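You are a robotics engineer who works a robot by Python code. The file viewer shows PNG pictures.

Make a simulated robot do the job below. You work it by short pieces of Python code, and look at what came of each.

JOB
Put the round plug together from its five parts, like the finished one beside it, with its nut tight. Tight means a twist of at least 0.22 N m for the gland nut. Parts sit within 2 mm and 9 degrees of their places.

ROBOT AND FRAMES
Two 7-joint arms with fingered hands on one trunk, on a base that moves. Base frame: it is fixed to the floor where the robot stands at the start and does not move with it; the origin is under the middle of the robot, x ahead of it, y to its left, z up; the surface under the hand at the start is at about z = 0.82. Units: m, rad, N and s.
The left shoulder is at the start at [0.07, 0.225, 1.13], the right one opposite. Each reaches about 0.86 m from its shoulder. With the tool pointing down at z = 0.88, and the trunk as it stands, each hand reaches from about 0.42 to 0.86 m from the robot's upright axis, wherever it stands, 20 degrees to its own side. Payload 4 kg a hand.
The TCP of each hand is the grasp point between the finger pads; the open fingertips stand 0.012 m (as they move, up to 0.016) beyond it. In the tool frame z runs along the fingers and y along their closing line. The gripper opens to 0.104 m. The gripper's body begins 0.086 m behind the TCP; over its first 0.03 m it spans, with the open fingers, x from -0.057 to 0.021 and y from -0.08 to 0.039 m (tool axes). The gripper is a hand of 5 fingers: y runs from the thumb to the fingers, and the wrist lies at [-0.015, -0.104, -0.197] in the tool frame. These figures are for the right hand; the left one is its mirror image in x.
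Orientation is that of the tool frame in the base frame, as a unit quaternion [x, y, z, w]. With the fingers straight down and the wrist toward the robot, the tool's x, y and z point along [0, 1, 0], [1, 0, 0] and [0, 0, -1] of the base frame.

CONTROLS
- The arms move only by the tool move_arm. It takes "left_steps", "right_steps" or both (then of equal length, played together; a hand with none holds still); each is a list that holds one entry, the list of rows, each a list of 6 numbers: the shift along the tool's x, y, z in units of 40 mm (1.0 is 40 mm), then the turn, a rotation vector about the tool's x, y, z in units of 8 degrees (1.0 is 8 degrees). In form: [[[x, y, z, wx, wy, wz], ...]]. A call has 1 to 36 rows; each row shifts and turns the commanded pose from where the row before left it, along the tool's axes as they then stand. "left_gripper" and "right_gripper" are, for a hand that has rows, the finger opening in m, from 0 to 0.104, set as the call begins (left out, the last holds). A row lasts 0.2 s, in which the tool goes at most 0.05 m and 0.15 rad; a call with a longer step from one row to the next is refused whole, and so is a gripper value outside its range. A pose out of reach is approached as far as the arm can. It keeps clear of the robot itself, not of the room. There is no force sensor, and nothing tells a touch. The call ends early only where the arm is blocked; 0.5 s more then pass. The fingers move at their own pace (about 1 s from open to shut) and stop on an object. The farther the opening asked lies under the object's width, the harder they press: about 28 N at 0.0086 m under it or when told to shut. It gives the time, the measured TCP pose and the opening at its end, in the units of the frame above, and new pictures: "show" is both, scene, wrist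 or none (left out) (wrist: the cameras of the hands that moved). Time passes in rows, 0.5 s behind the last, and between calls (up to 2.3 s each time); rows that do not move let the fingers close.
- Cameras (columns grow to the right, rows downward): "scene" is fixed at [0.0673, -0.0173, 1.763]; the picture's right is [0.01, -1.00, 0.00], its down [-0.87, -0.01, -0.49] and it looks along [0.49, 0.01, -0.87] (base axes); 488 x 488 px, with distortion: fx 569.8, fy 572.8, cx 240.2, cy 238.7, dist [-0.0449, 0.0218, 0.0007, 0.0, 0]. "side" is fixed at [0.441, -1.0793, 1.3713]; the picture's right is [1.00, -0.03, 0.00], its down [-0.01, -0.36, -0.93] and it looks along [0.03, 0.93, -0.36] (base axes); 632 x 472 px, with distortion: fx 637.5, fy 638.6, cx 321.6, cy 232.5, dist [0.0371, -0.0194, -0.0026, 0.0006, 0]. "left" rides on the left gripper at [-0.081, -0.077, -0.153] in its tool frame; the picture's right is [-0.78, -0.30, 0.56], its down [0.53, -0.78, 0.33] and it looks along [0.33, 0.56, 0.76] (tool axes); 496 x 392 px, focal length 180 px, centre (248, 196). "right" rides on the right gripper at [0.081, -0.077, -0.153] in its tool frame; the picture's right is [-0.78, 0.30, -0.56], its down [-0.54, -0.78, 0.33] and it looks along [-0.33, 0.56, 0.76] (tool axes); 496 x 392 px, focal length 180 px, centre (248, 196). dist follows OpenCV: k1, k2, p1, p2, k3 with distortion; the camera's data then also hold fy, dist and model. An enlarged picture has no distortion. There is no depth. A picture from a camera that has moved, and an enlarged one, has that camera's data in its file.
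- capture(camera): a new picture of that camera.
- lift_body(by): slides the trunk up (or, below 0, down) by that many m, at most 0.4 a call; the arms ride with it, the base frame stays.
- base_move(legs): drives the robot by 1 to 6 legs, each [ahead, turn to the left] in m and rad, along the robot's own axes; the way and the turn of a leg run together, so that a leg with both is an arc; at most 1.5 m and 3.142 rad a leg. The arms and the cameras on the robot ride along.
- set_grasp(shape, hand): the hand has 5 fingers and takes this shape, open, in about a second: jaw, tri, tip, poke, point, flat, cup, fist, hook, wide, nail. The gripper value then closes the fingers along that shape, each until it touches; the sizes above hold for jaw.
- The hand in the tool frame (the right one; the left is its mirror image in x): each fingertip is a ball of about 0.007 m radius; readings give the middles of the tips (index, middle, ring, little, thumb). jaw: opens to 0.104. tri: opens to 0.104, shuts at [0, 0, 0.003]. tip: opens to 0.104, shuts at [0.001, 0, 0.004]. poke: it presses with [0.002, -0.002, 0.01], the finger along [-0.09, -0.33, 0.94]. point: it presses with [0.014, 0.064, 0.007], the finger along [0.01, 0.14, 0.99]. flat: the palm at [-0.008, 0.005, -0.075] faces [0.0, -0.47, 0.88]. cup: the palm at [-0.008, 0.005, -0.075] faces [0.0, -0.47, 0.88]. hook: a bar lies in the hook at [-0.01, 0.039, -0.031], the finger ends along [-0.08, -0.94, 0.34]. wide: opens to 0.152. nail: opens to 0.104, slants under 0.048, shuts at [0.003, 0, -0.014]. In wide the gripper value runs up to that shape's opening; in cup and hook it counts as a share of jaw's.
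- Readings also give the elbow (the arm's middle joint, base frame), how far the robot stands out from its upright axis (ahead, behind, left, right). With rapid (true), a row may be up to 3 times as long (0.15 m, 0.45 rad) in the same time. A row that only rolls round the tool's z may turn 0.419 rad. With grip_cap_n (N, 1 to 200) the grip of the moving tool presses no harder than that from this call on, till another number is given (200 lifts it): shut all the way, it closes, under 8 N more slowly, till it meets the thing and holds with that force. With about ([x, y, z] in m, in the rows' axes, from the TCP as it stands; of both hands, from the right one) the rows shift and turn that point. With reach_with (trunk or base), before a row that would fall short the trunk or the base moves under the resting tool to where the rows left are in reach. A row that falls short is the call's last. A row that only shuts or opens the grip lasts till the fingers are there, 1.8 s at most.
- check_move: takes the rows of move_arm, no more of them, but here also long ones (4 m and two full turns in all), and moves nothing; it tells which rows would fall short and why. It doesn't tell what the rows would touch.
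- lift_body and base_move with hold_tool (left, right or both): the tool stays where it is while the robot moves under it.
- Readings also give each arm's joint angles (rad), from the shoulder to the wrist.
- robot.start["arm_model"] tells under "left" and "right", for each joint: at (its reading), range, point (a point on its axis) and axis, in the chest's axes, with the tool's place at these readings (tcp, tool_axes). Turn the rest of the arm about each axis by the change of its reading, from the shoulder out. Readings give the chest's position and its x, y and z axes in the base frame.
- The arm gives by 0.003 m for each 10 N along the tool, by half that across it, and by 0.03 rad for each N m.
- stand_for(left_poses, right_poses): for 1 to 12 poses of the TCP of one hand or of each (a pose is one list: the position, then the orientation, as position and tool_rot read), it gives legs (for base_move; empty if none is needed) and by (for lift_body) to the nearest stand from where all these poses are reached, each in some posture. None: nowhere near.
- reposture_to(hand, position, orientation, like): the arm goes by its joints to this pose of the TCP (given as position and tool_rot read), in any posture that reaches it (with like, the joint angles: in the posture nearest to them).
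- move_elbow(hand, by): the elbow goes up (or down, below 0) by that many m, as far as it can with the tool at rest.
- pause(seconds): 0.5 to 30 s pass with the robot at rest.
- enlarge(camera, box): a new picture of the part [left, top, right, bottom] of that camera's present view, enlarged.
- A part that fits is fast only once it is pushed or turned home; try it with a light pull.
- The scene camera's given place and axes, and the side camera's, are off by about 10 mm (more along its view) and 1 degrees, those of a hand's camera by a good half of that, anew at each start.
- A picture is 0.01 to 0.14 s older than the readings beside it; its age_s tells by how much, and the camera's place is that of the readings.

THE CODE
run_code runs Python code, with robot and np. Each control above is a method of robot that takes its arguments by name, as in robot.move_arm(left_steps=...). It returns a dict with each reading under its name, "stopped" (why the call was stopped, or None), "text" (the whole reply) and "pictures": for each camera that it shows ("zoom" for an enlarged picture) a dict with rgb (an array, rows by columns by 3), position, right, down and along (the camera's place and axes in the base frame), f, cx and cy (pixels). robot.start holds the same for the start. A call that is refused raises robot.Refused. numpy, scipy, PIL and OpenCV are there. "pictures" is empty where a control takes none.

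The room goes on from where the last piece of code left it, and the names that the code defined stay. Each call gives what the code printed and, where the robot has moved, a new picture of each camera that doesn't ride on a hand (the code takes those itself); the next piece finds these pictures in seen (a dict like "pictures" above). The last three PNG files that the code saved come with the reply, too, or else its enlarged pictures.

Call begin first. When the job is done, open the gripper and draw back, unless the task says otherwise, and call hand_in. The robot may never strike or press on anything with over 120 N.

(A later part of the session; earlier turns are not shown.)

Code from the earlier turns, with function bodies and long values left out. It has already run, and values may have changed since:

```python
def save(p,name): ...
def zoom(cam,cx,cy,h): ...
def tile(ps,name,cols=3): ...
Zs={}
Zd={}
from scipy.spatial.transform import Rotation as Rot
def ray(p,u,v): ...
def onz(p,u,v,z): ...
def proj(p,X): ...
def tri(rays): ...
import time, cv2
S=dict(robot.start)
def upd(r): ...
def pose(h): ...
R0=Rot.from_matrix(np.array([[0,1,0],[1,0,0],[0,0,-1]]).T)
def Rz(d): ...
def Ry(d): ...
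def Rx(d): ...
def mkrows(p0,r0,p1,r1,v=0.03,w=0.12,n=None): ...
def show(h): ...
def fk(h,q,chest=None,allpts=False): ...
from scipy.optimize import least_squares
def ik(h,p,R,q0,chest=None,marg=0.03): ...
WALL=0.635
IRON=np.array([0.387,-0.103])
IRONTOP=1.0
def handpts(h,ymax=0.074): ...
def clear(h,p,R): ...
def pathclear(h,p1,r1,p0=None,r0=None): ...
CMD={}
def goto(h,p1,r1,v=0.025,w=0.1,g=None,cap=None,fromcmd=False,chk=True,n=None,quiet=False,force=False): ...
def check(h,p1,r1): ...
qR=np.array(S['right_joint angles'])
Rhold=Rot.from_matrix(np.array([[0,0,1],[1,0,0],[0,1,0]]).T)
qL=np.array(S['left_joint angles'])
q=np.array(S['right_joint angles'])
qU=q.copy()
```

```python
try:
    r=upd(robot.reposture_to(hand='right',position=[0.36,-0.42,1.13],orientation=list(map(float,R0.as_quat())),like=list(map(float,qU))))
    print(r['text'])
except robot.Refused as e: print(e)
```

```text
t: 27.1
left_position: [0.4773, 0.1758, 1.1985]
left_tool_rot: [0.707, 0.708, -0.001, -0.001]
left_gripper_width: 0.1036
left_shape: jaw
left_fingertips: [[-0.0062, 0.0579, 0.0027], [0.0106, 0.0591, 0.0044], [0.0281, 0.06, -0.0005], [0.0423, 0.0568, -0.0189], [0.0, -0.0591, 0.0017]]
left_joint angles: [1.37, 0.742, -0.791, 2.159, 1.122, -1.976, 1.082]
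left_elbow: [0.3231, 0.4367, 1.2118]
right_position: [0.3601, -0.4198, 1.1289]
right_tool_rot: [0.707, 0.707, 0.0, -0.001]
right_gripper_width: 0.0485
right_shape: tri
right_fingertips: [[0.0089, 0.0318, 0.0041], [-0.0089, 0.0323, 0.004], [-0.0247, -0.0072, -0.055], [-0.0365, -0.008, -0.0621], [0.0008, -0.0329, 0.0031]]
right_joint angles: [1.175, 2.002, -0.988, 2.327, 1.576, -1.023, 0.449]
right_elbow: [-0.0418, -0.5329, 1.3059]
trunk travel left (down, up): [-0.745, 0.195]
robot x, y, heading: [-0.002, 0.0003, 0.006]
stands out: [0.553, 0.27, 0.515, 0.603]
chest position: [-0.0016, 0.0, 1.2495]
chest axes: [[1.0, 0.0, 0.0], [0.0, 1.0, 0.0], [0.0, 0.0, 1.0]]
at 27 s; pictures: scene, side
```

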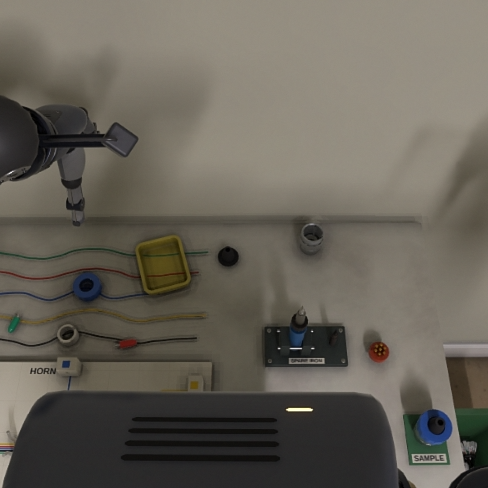

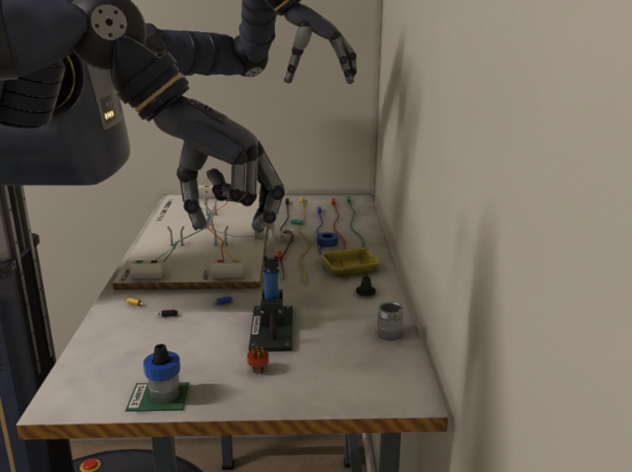

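```python
sc0=robot.start['pictures']['scene']
FE={'ironlab':onz(sc0,306,360.5,0.83),'sampl':onz(sc0,428,458.5,0.823),'s1':onz(sc0,269.5,330.5,0.83),'s2':onz(sc0,341,330,0.83),'s3':onz(sc0,342.5,360,0.83),'s4':onz(sc0,270,360.5,0.83),
    'lamp':onz(sc0,191,427,0.835),'horn':onz(sc0,43,371,0.835),'ysq':onz(sc0,195,385,0.855),'bsq':onz(sc0,66,363.5,0.862),
    'shell':np.array([0.5846,-0.1419,0.8705]),'insert':np.array([0.3714,-0.2452,0.8587]),'ring':np.array([0.402,0.2833,0.8413]),'boot':np.array([0.5587,0.0114,0.8536]),'nut':np.array([0.4934,0.2631,0.8393]),'samptop':np.array([0.244,-0.3106,0.9068])}
SZ={'scene':(488,488),'side':(632,472),'left':(496,392),'right':(496,392)}
def look(cam,X,half=0.035,base=None):
    if base is None: base=robot.capture(camera=cam)['pictures'][cam]
    zz=(np.asarray(X)-base['position'])@base['along']
    if zz<0.05: return None
    u,v=proj(base,X);W,H=SZ[cam]
    if not(8<u<W-8 and 8<v<H-8): return None
    hh=max(half*base['f']/zz,12);hw=hh*W/H
    l=int(round(np.clip(u-hw,0,W-2*hw)));t=int(round(np.clip(v-hh,0,H-2*hh)))
    p=robot.enlarge(camera=cam,box=[l,t,min(W,int(round(l+2*hw))),min(H,int(round(t+2*hh)))])['pictures']['zoom']
    p=dict(p);p['cam']=cam
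    if cam in('left','right'): p['hp'],p['hR']=pose(cam)
    return p
VIEWS=[]
def collect(cam,names=None):
    base=robot.capture(camera=cam)['pictures'][cam]
    V={'cam':cam,'base':base,'z':{}}
    for n,X in FE.items():
        if names and n not in names: continue
        p=look(cam,X,0.045,base)
        if p is not None: V['z'][n]=p
    VIEWS.append(V);return V
t0=time.time()
collect('scene')
ims=[]
for p,R in [([0.42,-0.36,1.05],Rz(30)*R0),([0.50,-0.27,0.95],Rz(60)*R0),([0.50,-0.26,0.95],Rz(100)*R0),([0.46,-0.28,0.98],Rz(0)*R0),([0.40,-0.30,1.08],Rz(-30)*R0)]:
    print(pathclear('right',p,R))
    goto('right',p,R);V=collect('right');ims.append(V['base']);print(list(V['z']),time.time()-t0)
tile(ims,'a.png')
```

```text
[0.1219 0.2081 0.219 ]
right at [ 0.4217 -0.359   1.0499] err mm [ 1.7  1.  -0.1] deg [-0.04  0.16  0.16] w 0.0485 chest z 1.2495
['ironlab', 'sampl', 's1', 's2', 's3', 's4', 'shell', 'insert', 'boot', 'samptop'] 14.156935930252075
[0.0478 0.146  0.119 ]
right at [ 0.4973 -0.2713  0.9519] err mm [-2.7 -1.3  1.9] deg [-0.06 -0.22 -0.13] w 0.0485 chest z 1.2495
['ironlab', 's1', 's2', 's3', 's4', 'ysq', 'shell', 'insert', 'boot', 'nut'] 20.68642544746399
[0.0472 0.1048 0.119 ]
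right at [ 0.5017 -0.2593  0.951 ] err mm [1.7 0.7 1. ] deg [-0.22 -0.13 -0.02] w 0.0485 chest z 1.2501
['ironlab', 's1', 's2', 's3', 's4', 'lamp', 'horn', 'ysq', 'bsq', 'shell', 'insert', 'ring', 'boot', 'nut'] 28.50265884399414
[0.046  0.1053 0.1197]
right at [ 0.4591 -0.2833  0.9789] err mm [-0.9 -3.3 -1.1] deg [0.41 0.08 0.  ] w 0.0485 chest z 1.2504
['ironlab', 's1', 's2', 's3', 'shell', 'insert', 'boot'] 34.70857906341553
[0.1017 0.1244 0.1474]
right at [ 0.4011 -0.2985  1.0803] err mm [1.1 1.5 0.3] deg [0.03 0.41 0.  ] w 0.0485 chest z 1.2504
['ironlab', 'sampl', 's2', 's3', 'shell', 'insert', 'samptop'] 39.30573225021362
at 39 s; pictures: scene, side, a.png
```

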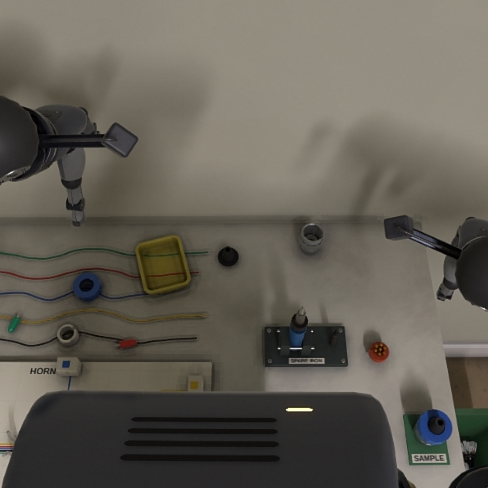

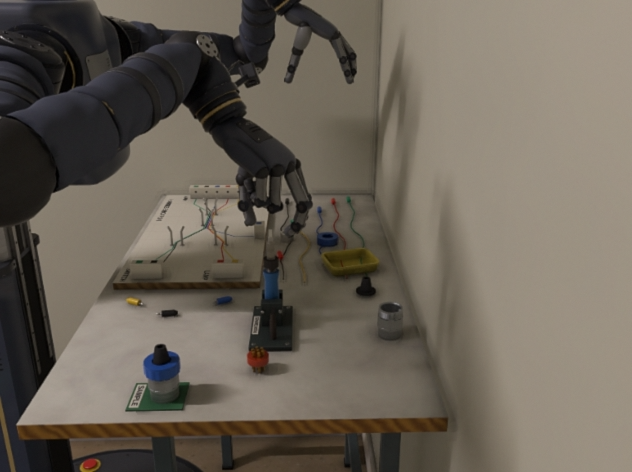

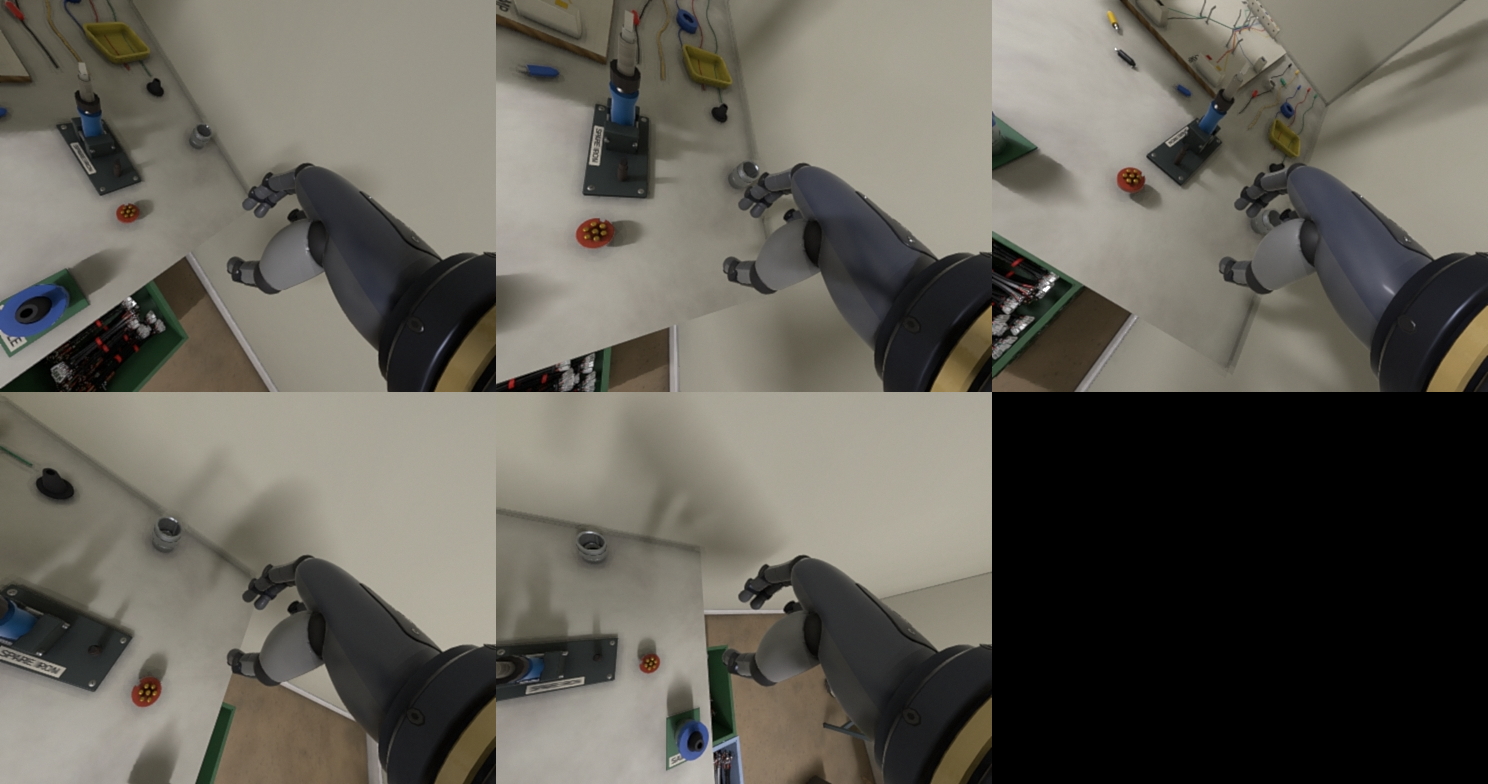

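```python
ims=[]
def fkerr(h):
    p,R=pose(h);pp,RR=fk(h,S[h+'_joint angles']);print('   fk-meas mm',(pp-p)*1000)
for p,R in [([0.40,-0.33,0.96],Rz(45)*R0),([0.48,-0.30,1.0],Ry(-25)*Rz(80)*R0),([0.45,-0.33,1.14],Rz(10)*R0)]:
    print(pathclear('right',p,R))
    goto('right',p,R,fromcmd=True);fkerr('right');V=collect('right');ims.append(V['base'])
collect('side')
upd(robot.set_grasp(shape='tip',hand='left'))
CMD['left']=pose('left')
for p,R in [([0.48,0.20,1.05],Rz(-30)*R0),([0.47,0.25,0.96],Rz(-60)*R0),([0.50,0.12,0.97],Rz(-90)*R0),([0.50,0.05,1.0],Rz(-50)*R0),([0.47,0.12,0.98],Rz(0)*R0),([0.45,0.3,0.98],Rz(10)*R0)]:
    print(pathclear('left',p,R))
    goto('left',p,R,fromcmd=True,g=0.05);fkerr('left');V=collect('left');ims.append(V['base'])
tile(ims,'a.png')
```

```text
[0.1409 0.1484 0.129 ]
right at [ 0.401  -0.3015  1.0751] err mm [  1.   28.5 115.1] deg [ -0.2    0.48 -72.33] w 0.0485 chest z 1.2508
   fk-meas mm [0.1519 2.0617 1.4036]
[0.0835 0.1295 0.1551]
right at [ 0.4564 -0.368   1.1158] err mm [-23.6 -68.  115.8] deg [ -0.37   0.08 -72.27] w 0.0485 chest z 1.2508
   fk-meas mm [-0.238   0.3508  0.873 ]
[0.098  0.2177 0.2711]
right at [ 0.42   -0.3482  1.2574] err mm [-30.  -18.2 117.4] deg [ -0.12   0.42 -72.34] w 0.0485 chest z 1.2494
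   fk-meas mm [-0.9078  0.1802 -1.402 ]
[0.0619 0.2756 0.219 ]
left at [0.4803 0.2037 1.0498] err mm [ 0.3  3.7 -0.2] deg [ 0.    0.   -0.16] w 0.0492 chest z 1.249
   fk-meas mm [ 0.104  -0.98    0.3785]
[0.0616 0.2758 0.129 ]
left at [0.4701 0.2524 0.9621] err mm [0.1 2.4 2.1] deg [-0.22 -0.06  0.13] w 0.0492 chest z 1.249
   fk-meas mm [ 0.4714 -0.1729 -0.1503]
[0.065  0.1616 0.1308]
left at [0.5002 0.1209 0.9693] err mm [ 0.2  0.9 -0.7] deg [ 0.11 -0.11 -0.11] w 0.0492 chest z 1.2489
   fk-meas mm [ 1.3808 -0.6772  1.7178]
[0.043  0.1477 0.1381]
left at [0.4991 0.0497 1.0008] err mm [-0.9 -0.3  0.8] deg [-0.06 -0.51 -0.12] w 0.0492 chest z 1.2513
   fk-meas mm [-0.8592  0.0896  2.2193]
[0.0439 0.1481 0.149 ]
left at [0.4686 0.1213 0.9799] err mm [-1.4  1.3 -0.1] deg [ 0.   -0.16 -0.08] w 0.0492 chest z 1.2508
   fk-meas mm [0.4527 0.2887 1.0912]
[0.0923 0.1534 0.1487]
left at [0.4486 0.3021 0.9783] err mm [-1.4  2.1 -1.7] deg [-0.15 -0.18 -0.02] w 0.0492 chest z 1.2497
   fk-meas mm [-0.6465  2.1289  0.3188]
at 58 s; pictures: scene, side, a.png
```

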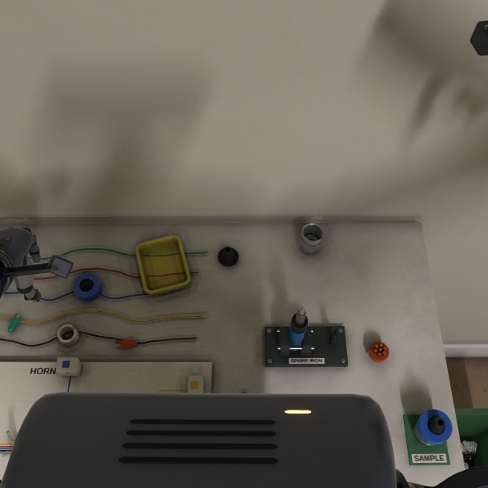

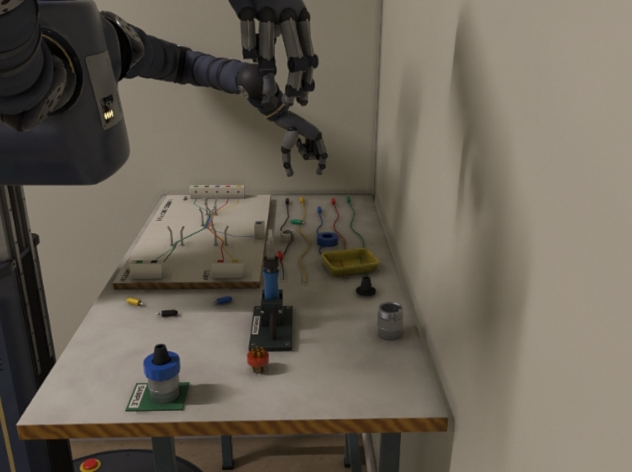

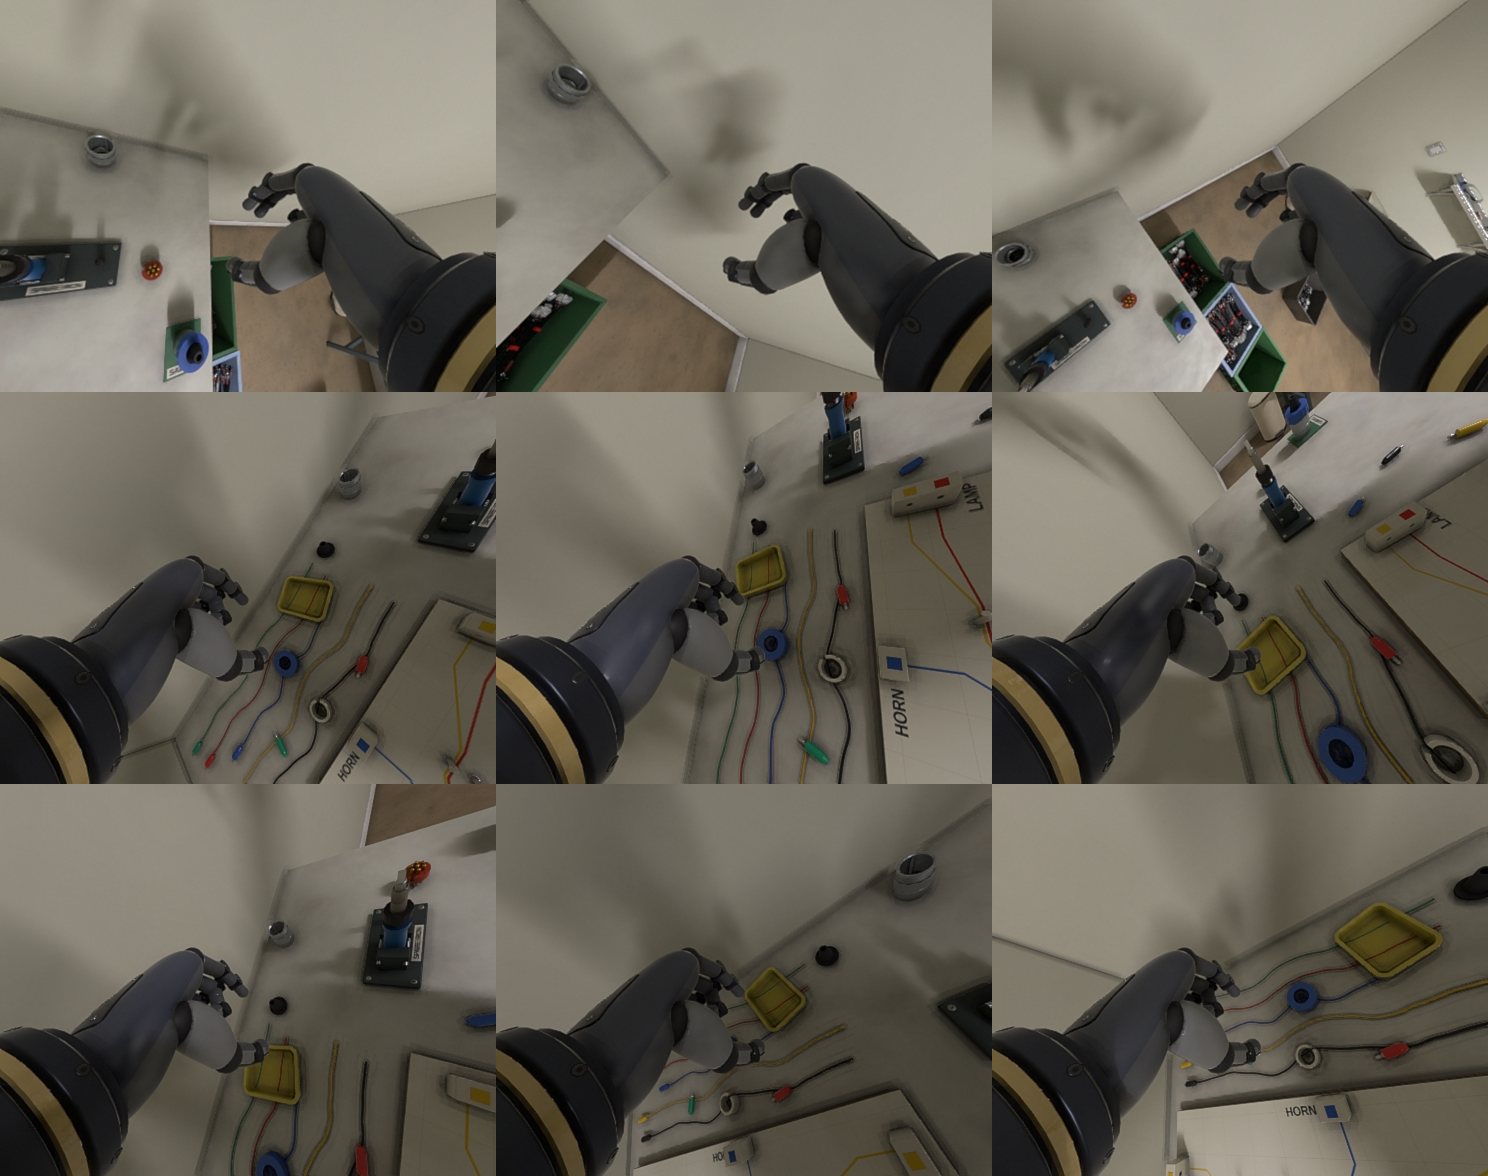

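```python
CMD['right']=pose('right')
def goto(h,p1,r1,v=0.025,w=0.1,g=None,cap=None,fromcmd=True,n=None,quiet=False,force=False,tol=(0.007,2.5),pre=True):
    p0,r0=CMD[h] if (fromcmd and h in CMD) else pose(h)
    p1=np.array(p1,float)
    c=pathclear(h,p1,r1)
    if not force and (c[0]<0.005 or c[1]<0.01): raise Exception('clearance %s'%c)
    rows=mkrows(p0,r0,p1,r1,v,w,n)
    if pre and (np.linalg.norm(p1-p0)>0.03 or (r0.inv()*r1).magnitude()>0.15):
        t=robot.check_move(**{h+'_steps':[mkrows(p0,r0,p1,r1,max(v,0.025),max(w,0.1))[:36]]})['text']
        if 'every row is in reach' not in t: raise Exception(t)
    kw={}
    if g is not None: kw[h+'_gripper']=float(g)
    if cap is not None: kw['grip_cap_n']=cap
    for i in range(0,len(rows),36):
        r=upd(robot.move_arm(**{h+'_steps':[rows[i:i+36]]},**kw))
        if r.get('stopped'): break
    CMD[h]=(p1,r1)
    p,rr=pose(h); e=np.degrees((rr*r1.inv()).as_rotvec())
    if not quiet: print(h,'at',p,'err mm',((p-p1)*1000).round(1),'deg',e.round(2),'w',S[h+'_gripper_width'],'chest z',S['chest position'][2])
    if r.get('stopped') or np.linalg.norm(p-p1)>tol[0] or np.linalg.norm(e)>tol[1]:
        CMD[h]=pose(h); print(r['text']); raise Exception('move fell short')
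    return r
def rect(p,X,half=0.03,res=0.00025):
    n=int(round(2*half/res));g=(np.arange(n)-(n-1)/2)*res
    # picture: up=+x, right=-y
    XX=X[0]-g[:,None]+0*g[None,:];YY=X[1]-g[None,:]+0*g[:,None]
    uv=proj(p,np.stack([XX,YY,np.full_like(XX,X[2])],-1)).astype(np.float32)
    return cv2.remap(p['rgb'],uv[...,0]-0.5,uv[...,1]-0.5,cv2.INTER_LINEAR)
def lab(im,t):
    im=np.ascontiguousarray(im.copy());cv2.putText(im,str(t),(2,12),cv2.FONT_HERSHEY_SIMPLEX,0.45,(0,255,0),1);return im
for fn,names in [('a.png',['ironlab','s1','s2','s3','s4']),('b.png',['sampl','lamp','horn','ysq','bsq']),('c.png',['shell','insert','boot','ring','nut'])]:
    ims=[]
    for n in names:
        for i,V in enumerate(VIEWS):
            if n in V['z']: ims.append(lab(rect(V['z'][n],FE[n],0.03,0.0004),'%s %d%s'%(n,i,V['cam'][0])))
    tile(ims,fn,10)
```

```text
at 58 s; pictures: a.png, b.png, c.png
```

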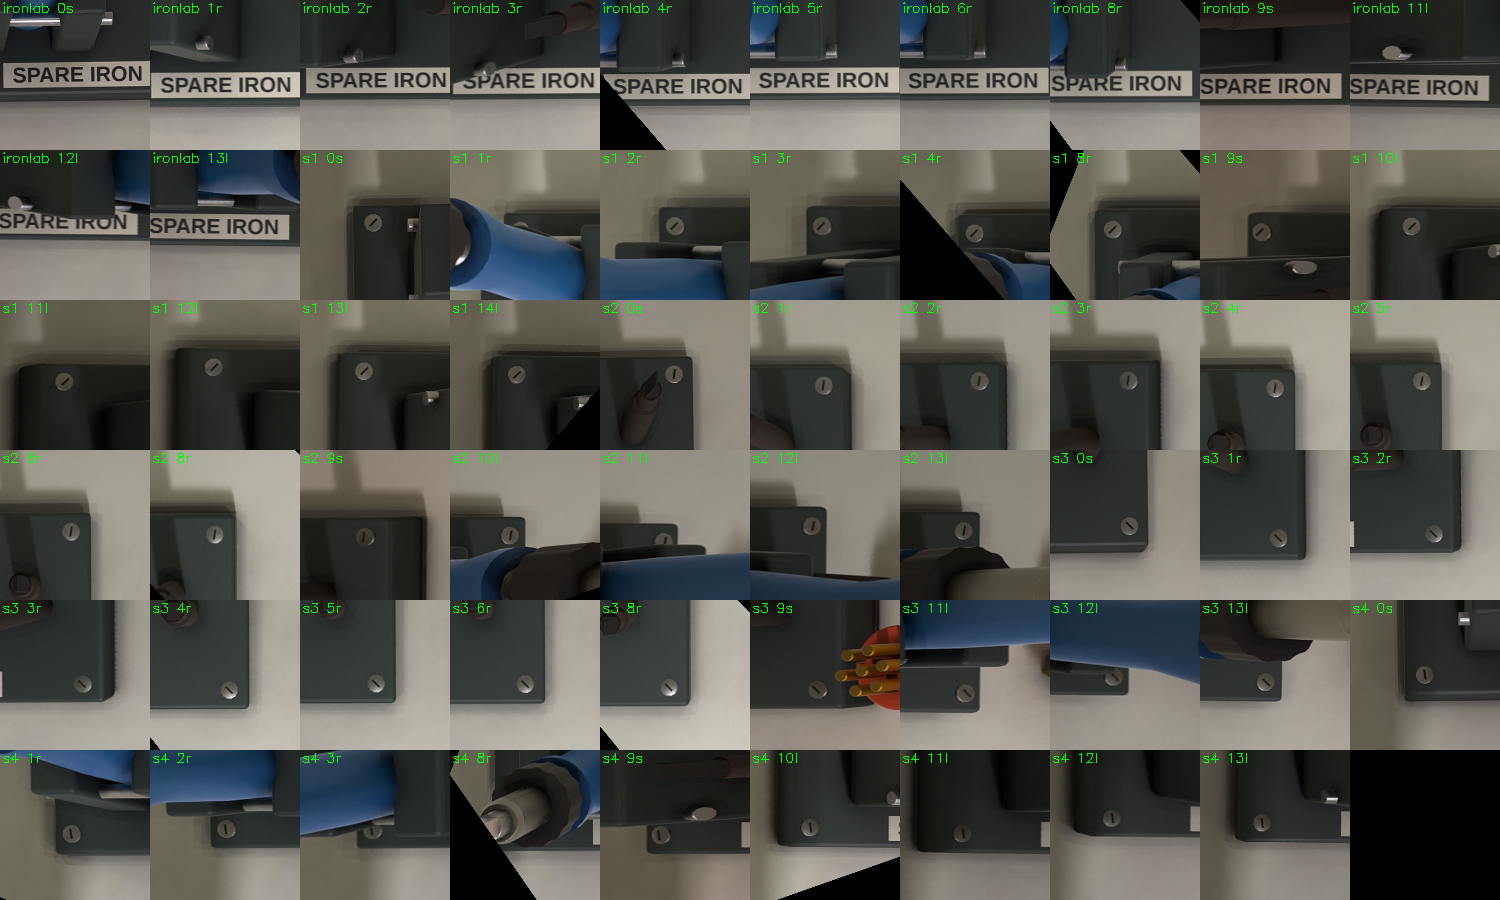

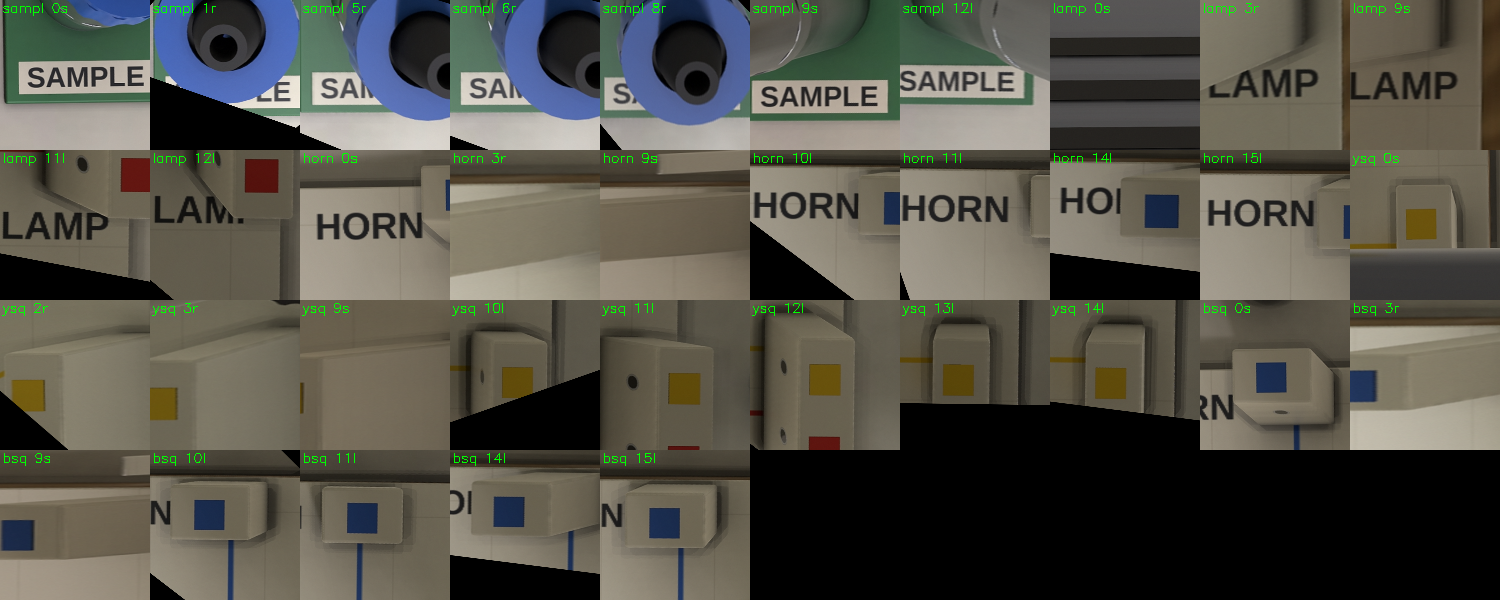

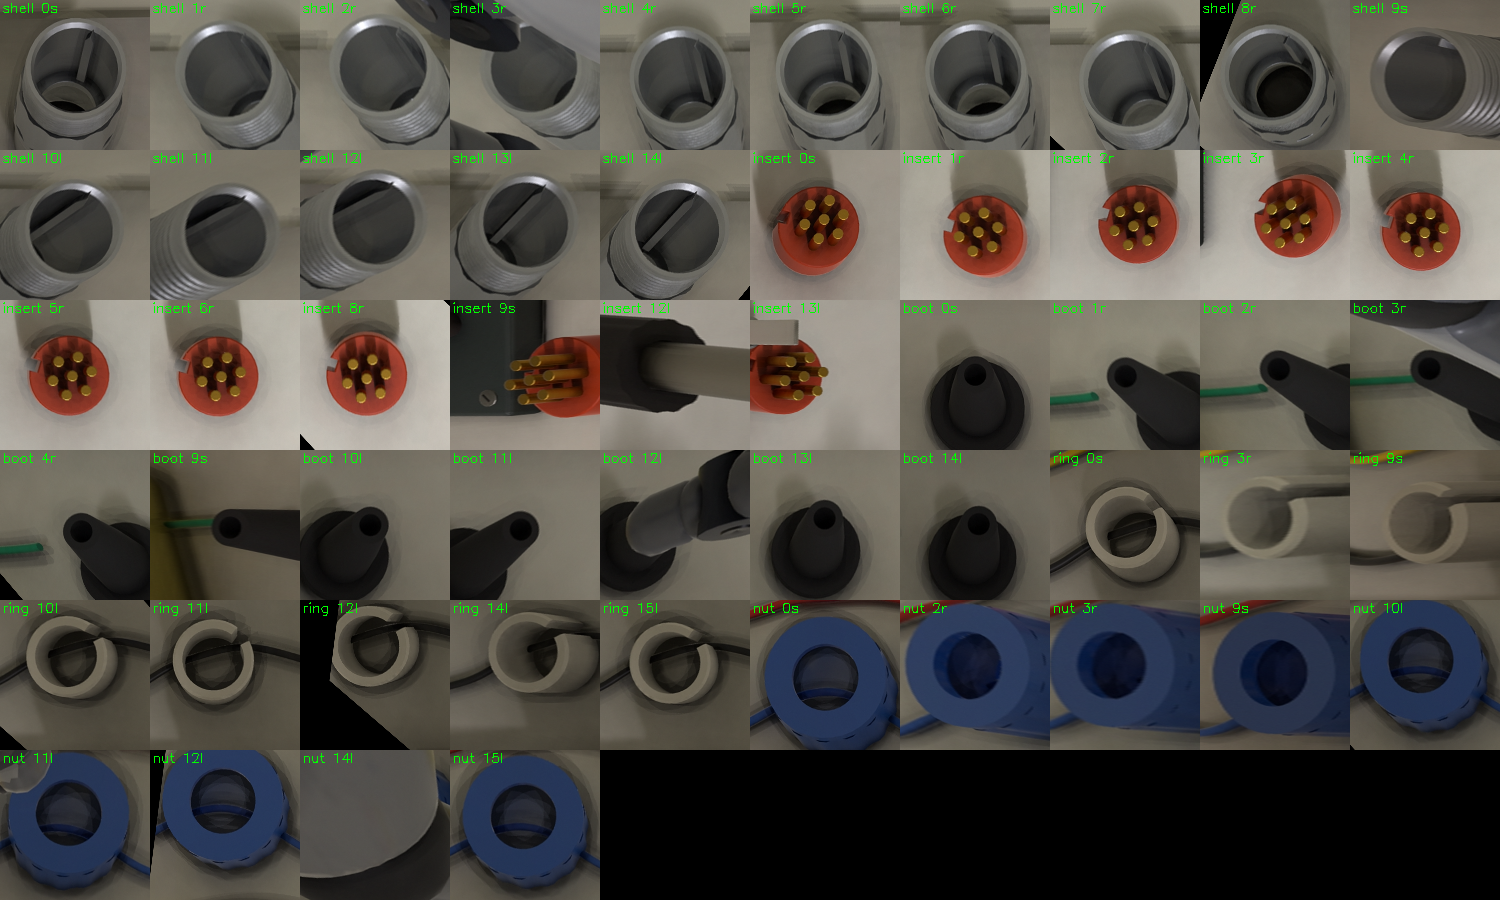

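```python
from scipy.ndimage import map_coordinates,gaussian_filter
CL={'s1':{0:(373,222),2:(675,226),3:(822,226),4:(974,233),8:(1113,229),9:(1261,231),10:(1411,226),11:(64,381),12:(213,367),13:(363,371),14:(516,374)},
's2':{0:(674,373),1:(823,385),2:(979,381),3:(1128,380),4:(1275,388),5:(1421,381),6:(70,532),8:(214,534),9:(365,537),10:(510,535),12:(812,526),13:(963,530)},
's3':{0:(1129,526),1:(1278,538),2:(1433,534),3:(83,684),4:(229,690),5:(376,683),6:(525,684),8:(669,687),9:(818,690),11:(965,693),13:(1265,682)},
's4':{0:(1424,675),1:(71,834),2:(226,829),9:(660,835),10:(810,828),11:(962,834),12:(1111,818),13:(1262,823)},
'ysq':{0:(1421,224),2:(28,395),10:(517,382),11:(684,388),12:(824,379),13:(958,380),14:(1110,383)},
'bsq':{0:(1271,377),9:(17,535),10:(209,515),11:(362,518),14:(509,512),15:(664,523)},
'insert':{0:(824,219),1:(979,232),2:(1133,226),3:(1285,224),4:(1424,232),5:(72,376),6:(221,376),8:(366,378)},
'boot':{0:(975,374),1:(1125,375),2:(1278,369),3:(1429,368),4:(81,531),9:(230,527),10:(370,525),11:(521,529),13:(824,518),14:(978,524)},
'ring':{0:(1127,528),3:(1266,519),9:(1424,522),10:(67,657),11:(213,660),12:(378,646),14:(530,652),15:(670,662)},
'nut':{0:(826,678),2:(967,666),3:(1111,665),9:(1274,673),10:(1421,661),11:(68,815),12:(223,802),15:(523,817)},
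'shell':{0:(74,68),1:(228,74),2:(383,68),4:(680,80),5:(826,74),6:(975,74),7:(1130,80),8:(1271,75),9:(1423,77),10:(70,232),11:(226,236),12:(372,220),13:(525,226),14:(678,230)}}
RAD={'s1':.0034,'s2':.0034,'s3':.0034,'s4':.0034,'insert':.002,'boot':.0044,'ring':.0162,'nut':.013,'shell':.0172}
def samp(p,X):
    uv=proj(p,X)
    if 'sm' not in p: p['sm']=gaussian_filter(p['rgb'].astype(float),(0.8,0.8,0))
    return np.stack([map_coordinates(p['sm'][...,c],[uv[...,1]-0.5,uv[...,0]-0.5],order=1,mode='nearest') for c in range(3)],-1)
def circ(p,C,r,sr=0.0015,dr=0.0003,ang=None,step=0.0001):
    # best centre shift (horizontal plane) and radius by mean radial edge strength
    a=np.radians(np.arange(0,360,5) if ang is None else ang);U=np.stack([np.cos(a),np.sin(a),0*a],-1)
    def score(x):
        c=C+np.array([x[0],x[1],0])
        d=np.linalg.norm(samp(p,c+U*(x[2]+0.0002))-samp(p,c+U*(x[2]-0.0002)),axis=-1)
        return np.sqrt(d+1).mean()
    best=max(((score((dx,dy,rr)),dx,dy,rr) for dx in np.arange(-sr,sr+1e-9,0.0003) for dy in np.arange(-sr,sr+1e-9,0.0003) for rr in np.arange(r-dr,r+dr+1e-9,0.0003)))
    from scipy.optimize import minimize
    x0=np.array(best[1:])*1000
    s=minimize(lambda x:-score(x/1000),x0,method='Nelder-Mead',options=dict(xatol=0.01,fatol=1e-4,initial_simplex=x0+np.vstack([np.zeros(3),np.eye(3)*0.15])))
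    return C+np.array([s.x[0],s.x[1],0])/1000,s.x[2]/1000,-s.fun
OBS=[]
for n,d in CL.items():
    rs=[]
    for i,(u,v) in d.items():
        p=VIEWS[i]['z'][n];X=FE[n]+np.array([-(v%150-74.5)*0.0004,-(u%150-74.5)*0.0004,0])
        if n in RAD:
            X2,r,s=circ(p,X,RAD[n],0.0009);rs.append((i,round(r*1000,2),round(np.linalg.norm(X2-X)*1000,1)));X=X2
        OBS.append((n,i,ray(p,*proj(p,X))[1]))
    print(n,[tuple(map(float,t)) for t in rs])
for n,ref,use,(hx,hy) in [('ironlab',5,[0,1,2,3,4,5,6,8,9,11,13],(16,80)),('sampl',0,[0,9,12],(16,80)),('lamp',9,[3,9,11],(20,40)),('horn',11,[0,10,11,15],(20,60))]:
    g=lambda i:cv2.cvtColor(rect(VIEWS[i]['z'][n],FE[n],0.04,0.00025),cv2.COLOR_RGB2GRAY).astype(np.float32)
    c={'ironlab':(169,157),'sampl':(163,177),'lamp':(177,135),'horn':(135,128)}[n]
    T=g(ref)[c[0]-hx:c[0]+hx,c[1]-hy:c[1]+hy]
    for i in use:
        m=cv2.matchTemplate(g(i),T,cv2.TM_CCOEFF_NORMED);_,mx,_,(u,v)=cv2.minMaxLoc(m)
        X=FE[n]+np.array([-(v+hx-160)*0.00025,-(u+hy-160)*0.00025,0]);p=VIEWS[i]['z'][n]
        print(n,i,round(mx,2),end='; ')
        if mx>0.7: OBS.append((n,i,ray(p,*proj(p,X))[1]))
def camR(p): return np.array([p['right'],p['down'],p['along']]).T
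names=sorted(set(o[0] for o in OBS));cams=['scene','side','left','right'];NV=len(VIEWS)
def corr(p,cam,par,vp=None):
    Rc=camR(p);pos=p['position']+Rc@par[:3];Rn=Rc@Rot.from_rotvec(par[3:6]).as_matrix()
    if vp is not None: pos=pos+vp[:3];Rn=Rot.from_rotvec(vp[3:]).as_matrix()@Rn
    return pos,Rn
def unpack(x):
    cp={c:x[7*k:7*k+7] for k,c in enumerate(cams)};vp=x[28:28+6*NV].reshape(NV,6);F=x[28+6*NV:].reshape(-1,3)
    return cp,vp,dict(zip(names,F))
def res(x):
    cp,vp,F=unpack(x);out=[]
    C=[corr(V['base'],V['cam'],cp[V['cam']],vp[i]) for i,V in enumerate(VIEWS)]
    for n,i,d in OBS:
        V=VIEWS[i];dc=np.linalg.solve(camR(V['base']),d);dc[:2]/=(1+cp[V['cam']][6]);dc/=np.linalg.norm(dc)
        pos,Rn=C[i];e=np.cross(F[n]-pos,Rn@dc)/0.00025
        out.append(e/np.sqrt(np.sqrt(1+e@e/4)))
    for c in cams:
        k=1 if c in('scene','side') else 0.6
        out.append(cp[c]/np.array([.008*k,.008*k,.012*k,.012*k,.012*k,.012*k,0.003]))
    for i,V in enumerate(VIEWS):
        out.append(vp[i]/(np.array([.0008]*3+[.002]*3) if V['cam'] in('left','right') else 1e-6))
    return np.concatenate(out)
x0=np.r_[np.zeros(28+6*NV),np.concatenate([FE[n] for n in names])]
sol=least_squares(res,x0,x_scale=0.001,max_nfev=30)
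CP,VP,FX=unpack(sol.x)
print();print(CP);print(VP*1000);print(FX)
e=np.linalg.norm(sol.fun[:3*len(OBS)].reshape(-1,3),axis=1)*0.25;print(np.median(e),[(OBS[k][0],OBS[k][1],round(float(e[k]),2)) for k in np.argsort(-e)[:10]])
```

```text
s1 [(0.0, 3.52, 0.2), (2.0, 3.6, 0.2), (3.0, 3.64, 0.2), (4.0, 3.56, 0.1), (8.0, 3.53, 0.3), (9.0, 3.6, 0.3), (10.0, 3.51, 0.0), (11.0, 3.55, 0.2), (12.0, 3.51, 0.1), (13.0, 3.51, 0.2), (14.0, 3.5, 0.1)]
s2 [(0.0, 3.51, 0.4), (1.0, 3.56, 0.2), (2.0, 3.57, 0.1), (3.0, 3.58, 0.1), (4.0, 3.52, 0.2), (5.0, 3.54, 0.2), (6.0, 3.53, 0.3), (8.0, 3.47, 0.1), (9.0, 3.61, 0.2), (10.0, 3.52, 0.3), (12.0, 3.53, 0.3), (13.0, 3.5, 0.2)]
s3 [(0.0, 3.51, 0.1), (1.0, 3.54, 0.1), (2.0, 3.48, 0.3), (3.0, 3.47, 0.3), (4.0, 3.41, 0.1), (5.0, 3.44, 0.2), (6.0, 3.45, 0.1), (8.0, 3.35, 0.2), (9.0, 3.6, 0.3), (11.0, 3.53, 0.0), (13.0, 3.47, 0.1)]
s4 [(0.0, 3.51, 0.3), (1.0, 3.57, 0.2), (2.0, 3.59, 0.1), (9.0, 3.64, 0.2), (10.0, 3.45, 0.4), (11.0, 3.49, 0.4), (12.0, 3.47, 0.1), (13.0, 3.44, 0.3)]
ysq []
bsq []
insert [(0.0, 2.17, 0.1), (1.0, 2.18, 0.5), (2.0, 2.13, 0.1), (3.0, 2.14, 0.3), (4.0, 2.12, 0.2), (5.0, 2.15, 0.1), (6.0, 2.13, 0.1), (8.0, 2.07, 0.2)]
boot [(0.0, 4.43, 0.1), (1.0, 4.45, 0.3), (2.0, 4.45, 0.1), (3.0, 4.45, 0.1), (4.0, 4.41, 0.0), (9.0, 4.41, 0.1), (10.0, 4.36, 0.2), (11.0, 4.35, 0.3), (13.0, 4.37, 0.1), (14.0, 4.36, 0.1)]
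ring [(0.0, 16.32, 0.6), (3.0, 16.09, 1.3), (9.0, 16.56, 0.6), (10.0, 16.18, 0.5), (11.0, 16.23, 0.2), (12.0, 16.23, 1.1), (14.0, 16.12, 0.7), (15.0, 16.2, 0.2)]
nut [(0.0, 12.98, 0.3), (2.0, 13.49, 0.4), (3.0, 13.54, 0.2), (9.0, 13.39, 0.4), (10.0, 12.95, 0.3), (11.0, 12.92, 0.6), (12.0, 12.93, 0.4), (15.0, 12.95, 0.2)]
shell [(0.0, 17.07, 1.1), (1.0, 17.07, 0.3), (2.0, 17.16, 0.3), (4.0, 17.05, 0.3), (5.0, 16.91, 1.1), (6.0, 16.92, 0.7), (7.0, 16.98, 1.1), (8.0, 16.84, 0.2), (9.0, 16.61, 0.9), (10.0, 16.63, 0.7), (11.0, 16.49, 0.7), (12.0, 16.56, 0.5), (13.0, 16.78, 0.8), (14.0, 16.61, 0.4)]
ironlab 0 0.96; ironlab 1 0.97; ironlab 2 0.99; ironlab 3 0.93; ironlab 4 0.98; ironlab 5 1.0; ironlab 6 0.98; ironlab 8 0.9; ironlab 9 0.95; ironlab 11 0.93; ironlab 13 0.94; sampl 0 1.0; sampl 9 0.95; sampl 12 0.86; lamp 3 0.98; lamp 9 1.0; lamp 11 0.98; horn 0 0.97; horn 10 0.99; horn 11 1.0; horn 15 0.99; 
{'scene': array([ 0.0011,  0.0033, -0.0023,  0.0053,  0.0011,  0.0161, -0.0001]), 'side': array([-0.0039,  0.001 , -0.0001, -0.0012,  0.0071, -0.0031,  0.0004]), 'left': array([-0.0001, -0.0032, -0.0011, -0.0049, -0.0022, -0.0067,  0.0007]), 'right': array([ 0.0014, -0.0029,  0.004 , -0.0066, -0.0033,  0.0044,  0.0018])}
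[[-0.     -0.     -0.      0.     -0.     -0.    ]
 [ 0.1618 -0.1391 -0.172  -0.7075 -0.3496 -0.949 ]
 [-0.0545  0.0802  0.1315 -1.0771  2.6419  0.4483]
 [ 0.3607 -0.4837 -0.3057 -0.123  -1.6645 -0.1007]
 [ 0.6114  0.3755  0.9014  0.7658 -1.0191  0.3852]
 [-0.4761  0.2855 -0.0847  0.7556  1.2225 -0.5188]
 [-0.4324  0.1313  0.1231  0.3796  0.975  -0.3272]
 [ 0.2307  0.2112  0.2161  0.5879 -0.8086  0.1625]
 [ 0.2946 -0.5596 -0.8304 -2.6869 -1.1229  0.8698]
 [-0.     -0.     -0.     -0.     -0.     -0.    ]
 [-0.4092 -0.1454  0.5916 -0.438  -0.543  -0.9162]
 [ 1.1061 -0.0992 -0.9144  0.1774 -1.3631  2.0301]
 [-0.7238  0.1667  0.69    0.7951  1.4645 -1.1741]
 [-0.1932 -0.4306 -0.7063 -0.4196  0.6497  0.4928]
 [-0.9314  0.1448  0.725   0.3607  0.9034  1.8173]
 [ 0.5287  0.4771 -0.3481  0.7483 -0.422  -1.5817]]
{'boot': array([0.5627, 0.0094, 0.8513]), 'bsq': array([0.3458, 0.2699, 0.8664]), 'horn': array([0.3437, 0.3175, 0.8343]), 'insert': array([ 0.3724, -0.2452,  0.8549]), 'ironlab': array([ 0.3619, -0.124 ,  0.8293]), 'lamp': array([0.2527, 0.0631, 0.8343]), 'nut': array([0.5007, 0.2642, 0.8363]), 'ring': array([0.4095, 0.2859, 0.8367]), 's1': array([ 0.4161, -0.0628,  0.8296]), 's2': array([ 0.4158, -0.1866,  0.8295]), 's3': array([ 0.3619, -0.1865,  0.8295]), 's4': array([ 0.3622, -0.0627,  0.8295]), 'sampl': array([ 0.206 , -0.3086,  0.8223]), 'shell': array([ 0.5871, -0.145 ,  0.8697]), 'ysq': array([0.3114, 0.0602, 0.8661])}
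0.06292692905526566 [('ring', 12, 1.27), ('nut', 10, 0.26), ('shell', 0, 0.26), ('ring', 9, 0.26), ('ysq', 11, 0.24), ('insert', 8, 0.18), ('nut', 0, 0.18), ('ysq', 13, 0.17), ('nut', 2, 0.17), ('s1', 4, 0.17)]
at 58 s; pictures: none, as the robot has not moved
```

```python
def fix(p,cam=None,vp=None):
    cam=cam or p['cam'];q=dict(p);pos,Rn=corr(p,cam,CP[cam],vp)
    q['position']=pos;q['right'],q['down'],q['along']=Rn.T;q['f']=p['f']*(1+CP[cam][6]);q['cam']=cam
    return q
def VZ(i,n): return fix(VIEWS[i]['z'][n],VIEWS[i]['cam'],VP[i])
def L(cam,X,half=0.035):
    p=look(cam,X,half);return None if p is None else fix(p)
def front(p,X,half=0.03,res=0.0001,zc=None,grid=True,gain=1.0):
    # vertical plane through X, facing the camera
    X=np.array(X,float);d=X-p['position'];d[2]=0;d/=np.linalg.norm(d);e=np.array([d[1],-d[0],0])
    n=int(round(2*half/res));g=(np.arange(n)-(n-1)/2)*res
    P=X+e*g[None,:,None]+np.array([0,0,-1.])*g[:,None,None]
    uv=proj(p,P).astype(np.float32)
    im=cv2.remap(p['rgb'],uv[...,0]-0.5,uv[...,1]-0.5,cv2.INTER_CUBIC)
    im=np.clip(255*(im/255.)**(1/gain),0,255).astype(np.uint8)
    if grid:
        for zmm in range(int(np.ceil((X[2]-half)*200))*5,int((X[2]+half)*1000),5):
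            v=int(round((X[2]-zmm/1000)/res+(n-1)/2));cv2.line(im,(0,v),(25,v),(0,255,0),1);cv2.line(im,(n-25,v),(n,v),(0,255,0),1);cv2.putText(im,str(zmm),(27,v+4),cv2.FONT_HERSHEY_SIMPLEX,0.4,(0,255,0),1)
        for k in range(-int(half*200)*5,int(half*1000)+1,5):
            u=int(round(k/1000/res+(n-1)/2));cv2.line(im,(u,0),(u,15),(0,255,0),1);cv2.line(im,(u,n-15),(u,n),(0,255,0),1)
    return im
def draw(p,circles=(),pts=(),k=1,gain=1.0):
    im=np.clip(255*(p['rgb']/255.)**(1/gain),0,255).astype(np.uint8)
    im=np.ascontiguousarray(cv2.resize(im,None,fx=k,fy=k,interpolation=cv2.INTER_CUBIC))
    for c in circles:
        C,r=c[:2];col=c[2] if len(c)>2 else (0,255,0)
        a=np.radians(np.arange(0,360,6));uv=proj(p,np.array(C)+r*np.stack([np.cos(a),np.sin(a),0*a],-1))*k-0.5
        for u,v in uv: cv2.circle(im,(int(round(u)),int(round(v))),1,col,-1)
    for X in pts:
        u,v=proj(p,X)*k-0.5;cv2.drawMarker(im,(int(round(u)),int(round(v))),(255,0,255),cv2.MARKER_CROSS,12,1)
    return im
ims=[]
for n in ['shell','insert','boot','ring','nut']:
    X=FX[n].copy();X[2]=0.845;ims.append(front(L('side',X,0.036),X,0.032,0.000125,gain=1.5))
st=tri([ray(fix(Zs['sample'],'scene'),1278-976,686-488),ray(fix(Zd['sample'],'side'),1566-1264,514-472)]);print(st)
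FX['samptop']=st[0];X=st[0].copy();X[2]=0.865;ims.append(front(L('side',X,0.055),X,0.048,0.0001875,gain=1.5))
tile(ims,'a.png')
def top(p,X,half=0.025,res=0.0001,gain=1.3,rings=()):
    im=rect(p,X,half,res);im=np.ascontiguousarray(np.clip(255*(im/255.)**(1/gain),0,255).astype(np.uint8));c=(im.shape[0]-1)/2
    cv2.drawMarker(im,(int(c),int(c)),(0,255,0),cv2.MARKER_CROSS,10,1)
    for r in rings:
        for a in np.radians(np.arange(0,360,10)): cv2.circle(im,(int(round(c-r/res*np.sin(a))),int(round(c-r/res*np.cos(a)))),1,(0,255,0),-1)
    return im
tile([top(VZ(8,'shell'),FX['shell'],rings=[.017,.02]),top(VZ(4,'shell'),FX['shell'],rings=[.017,.02]),top(VZ(4,'insert'),FX['insert']-[0,0,.009],rings=[.016]),top(VZ(4,'insert'),FX['insert']),top(VZ(11,'ring'),FX['ring'],rings=[.0162]),top(VZ(15,'nut'),FX['nut'],0.03,0.00012,rings=[.024])],'b.png')
```

```text
(array([ 0.2437, -0.309 ,  0.9022]), [np.float64(4.139663005355023e-05), np.float64(4.139663005359792e-05)])
at 58 s; pictures: a.png, b.png
```

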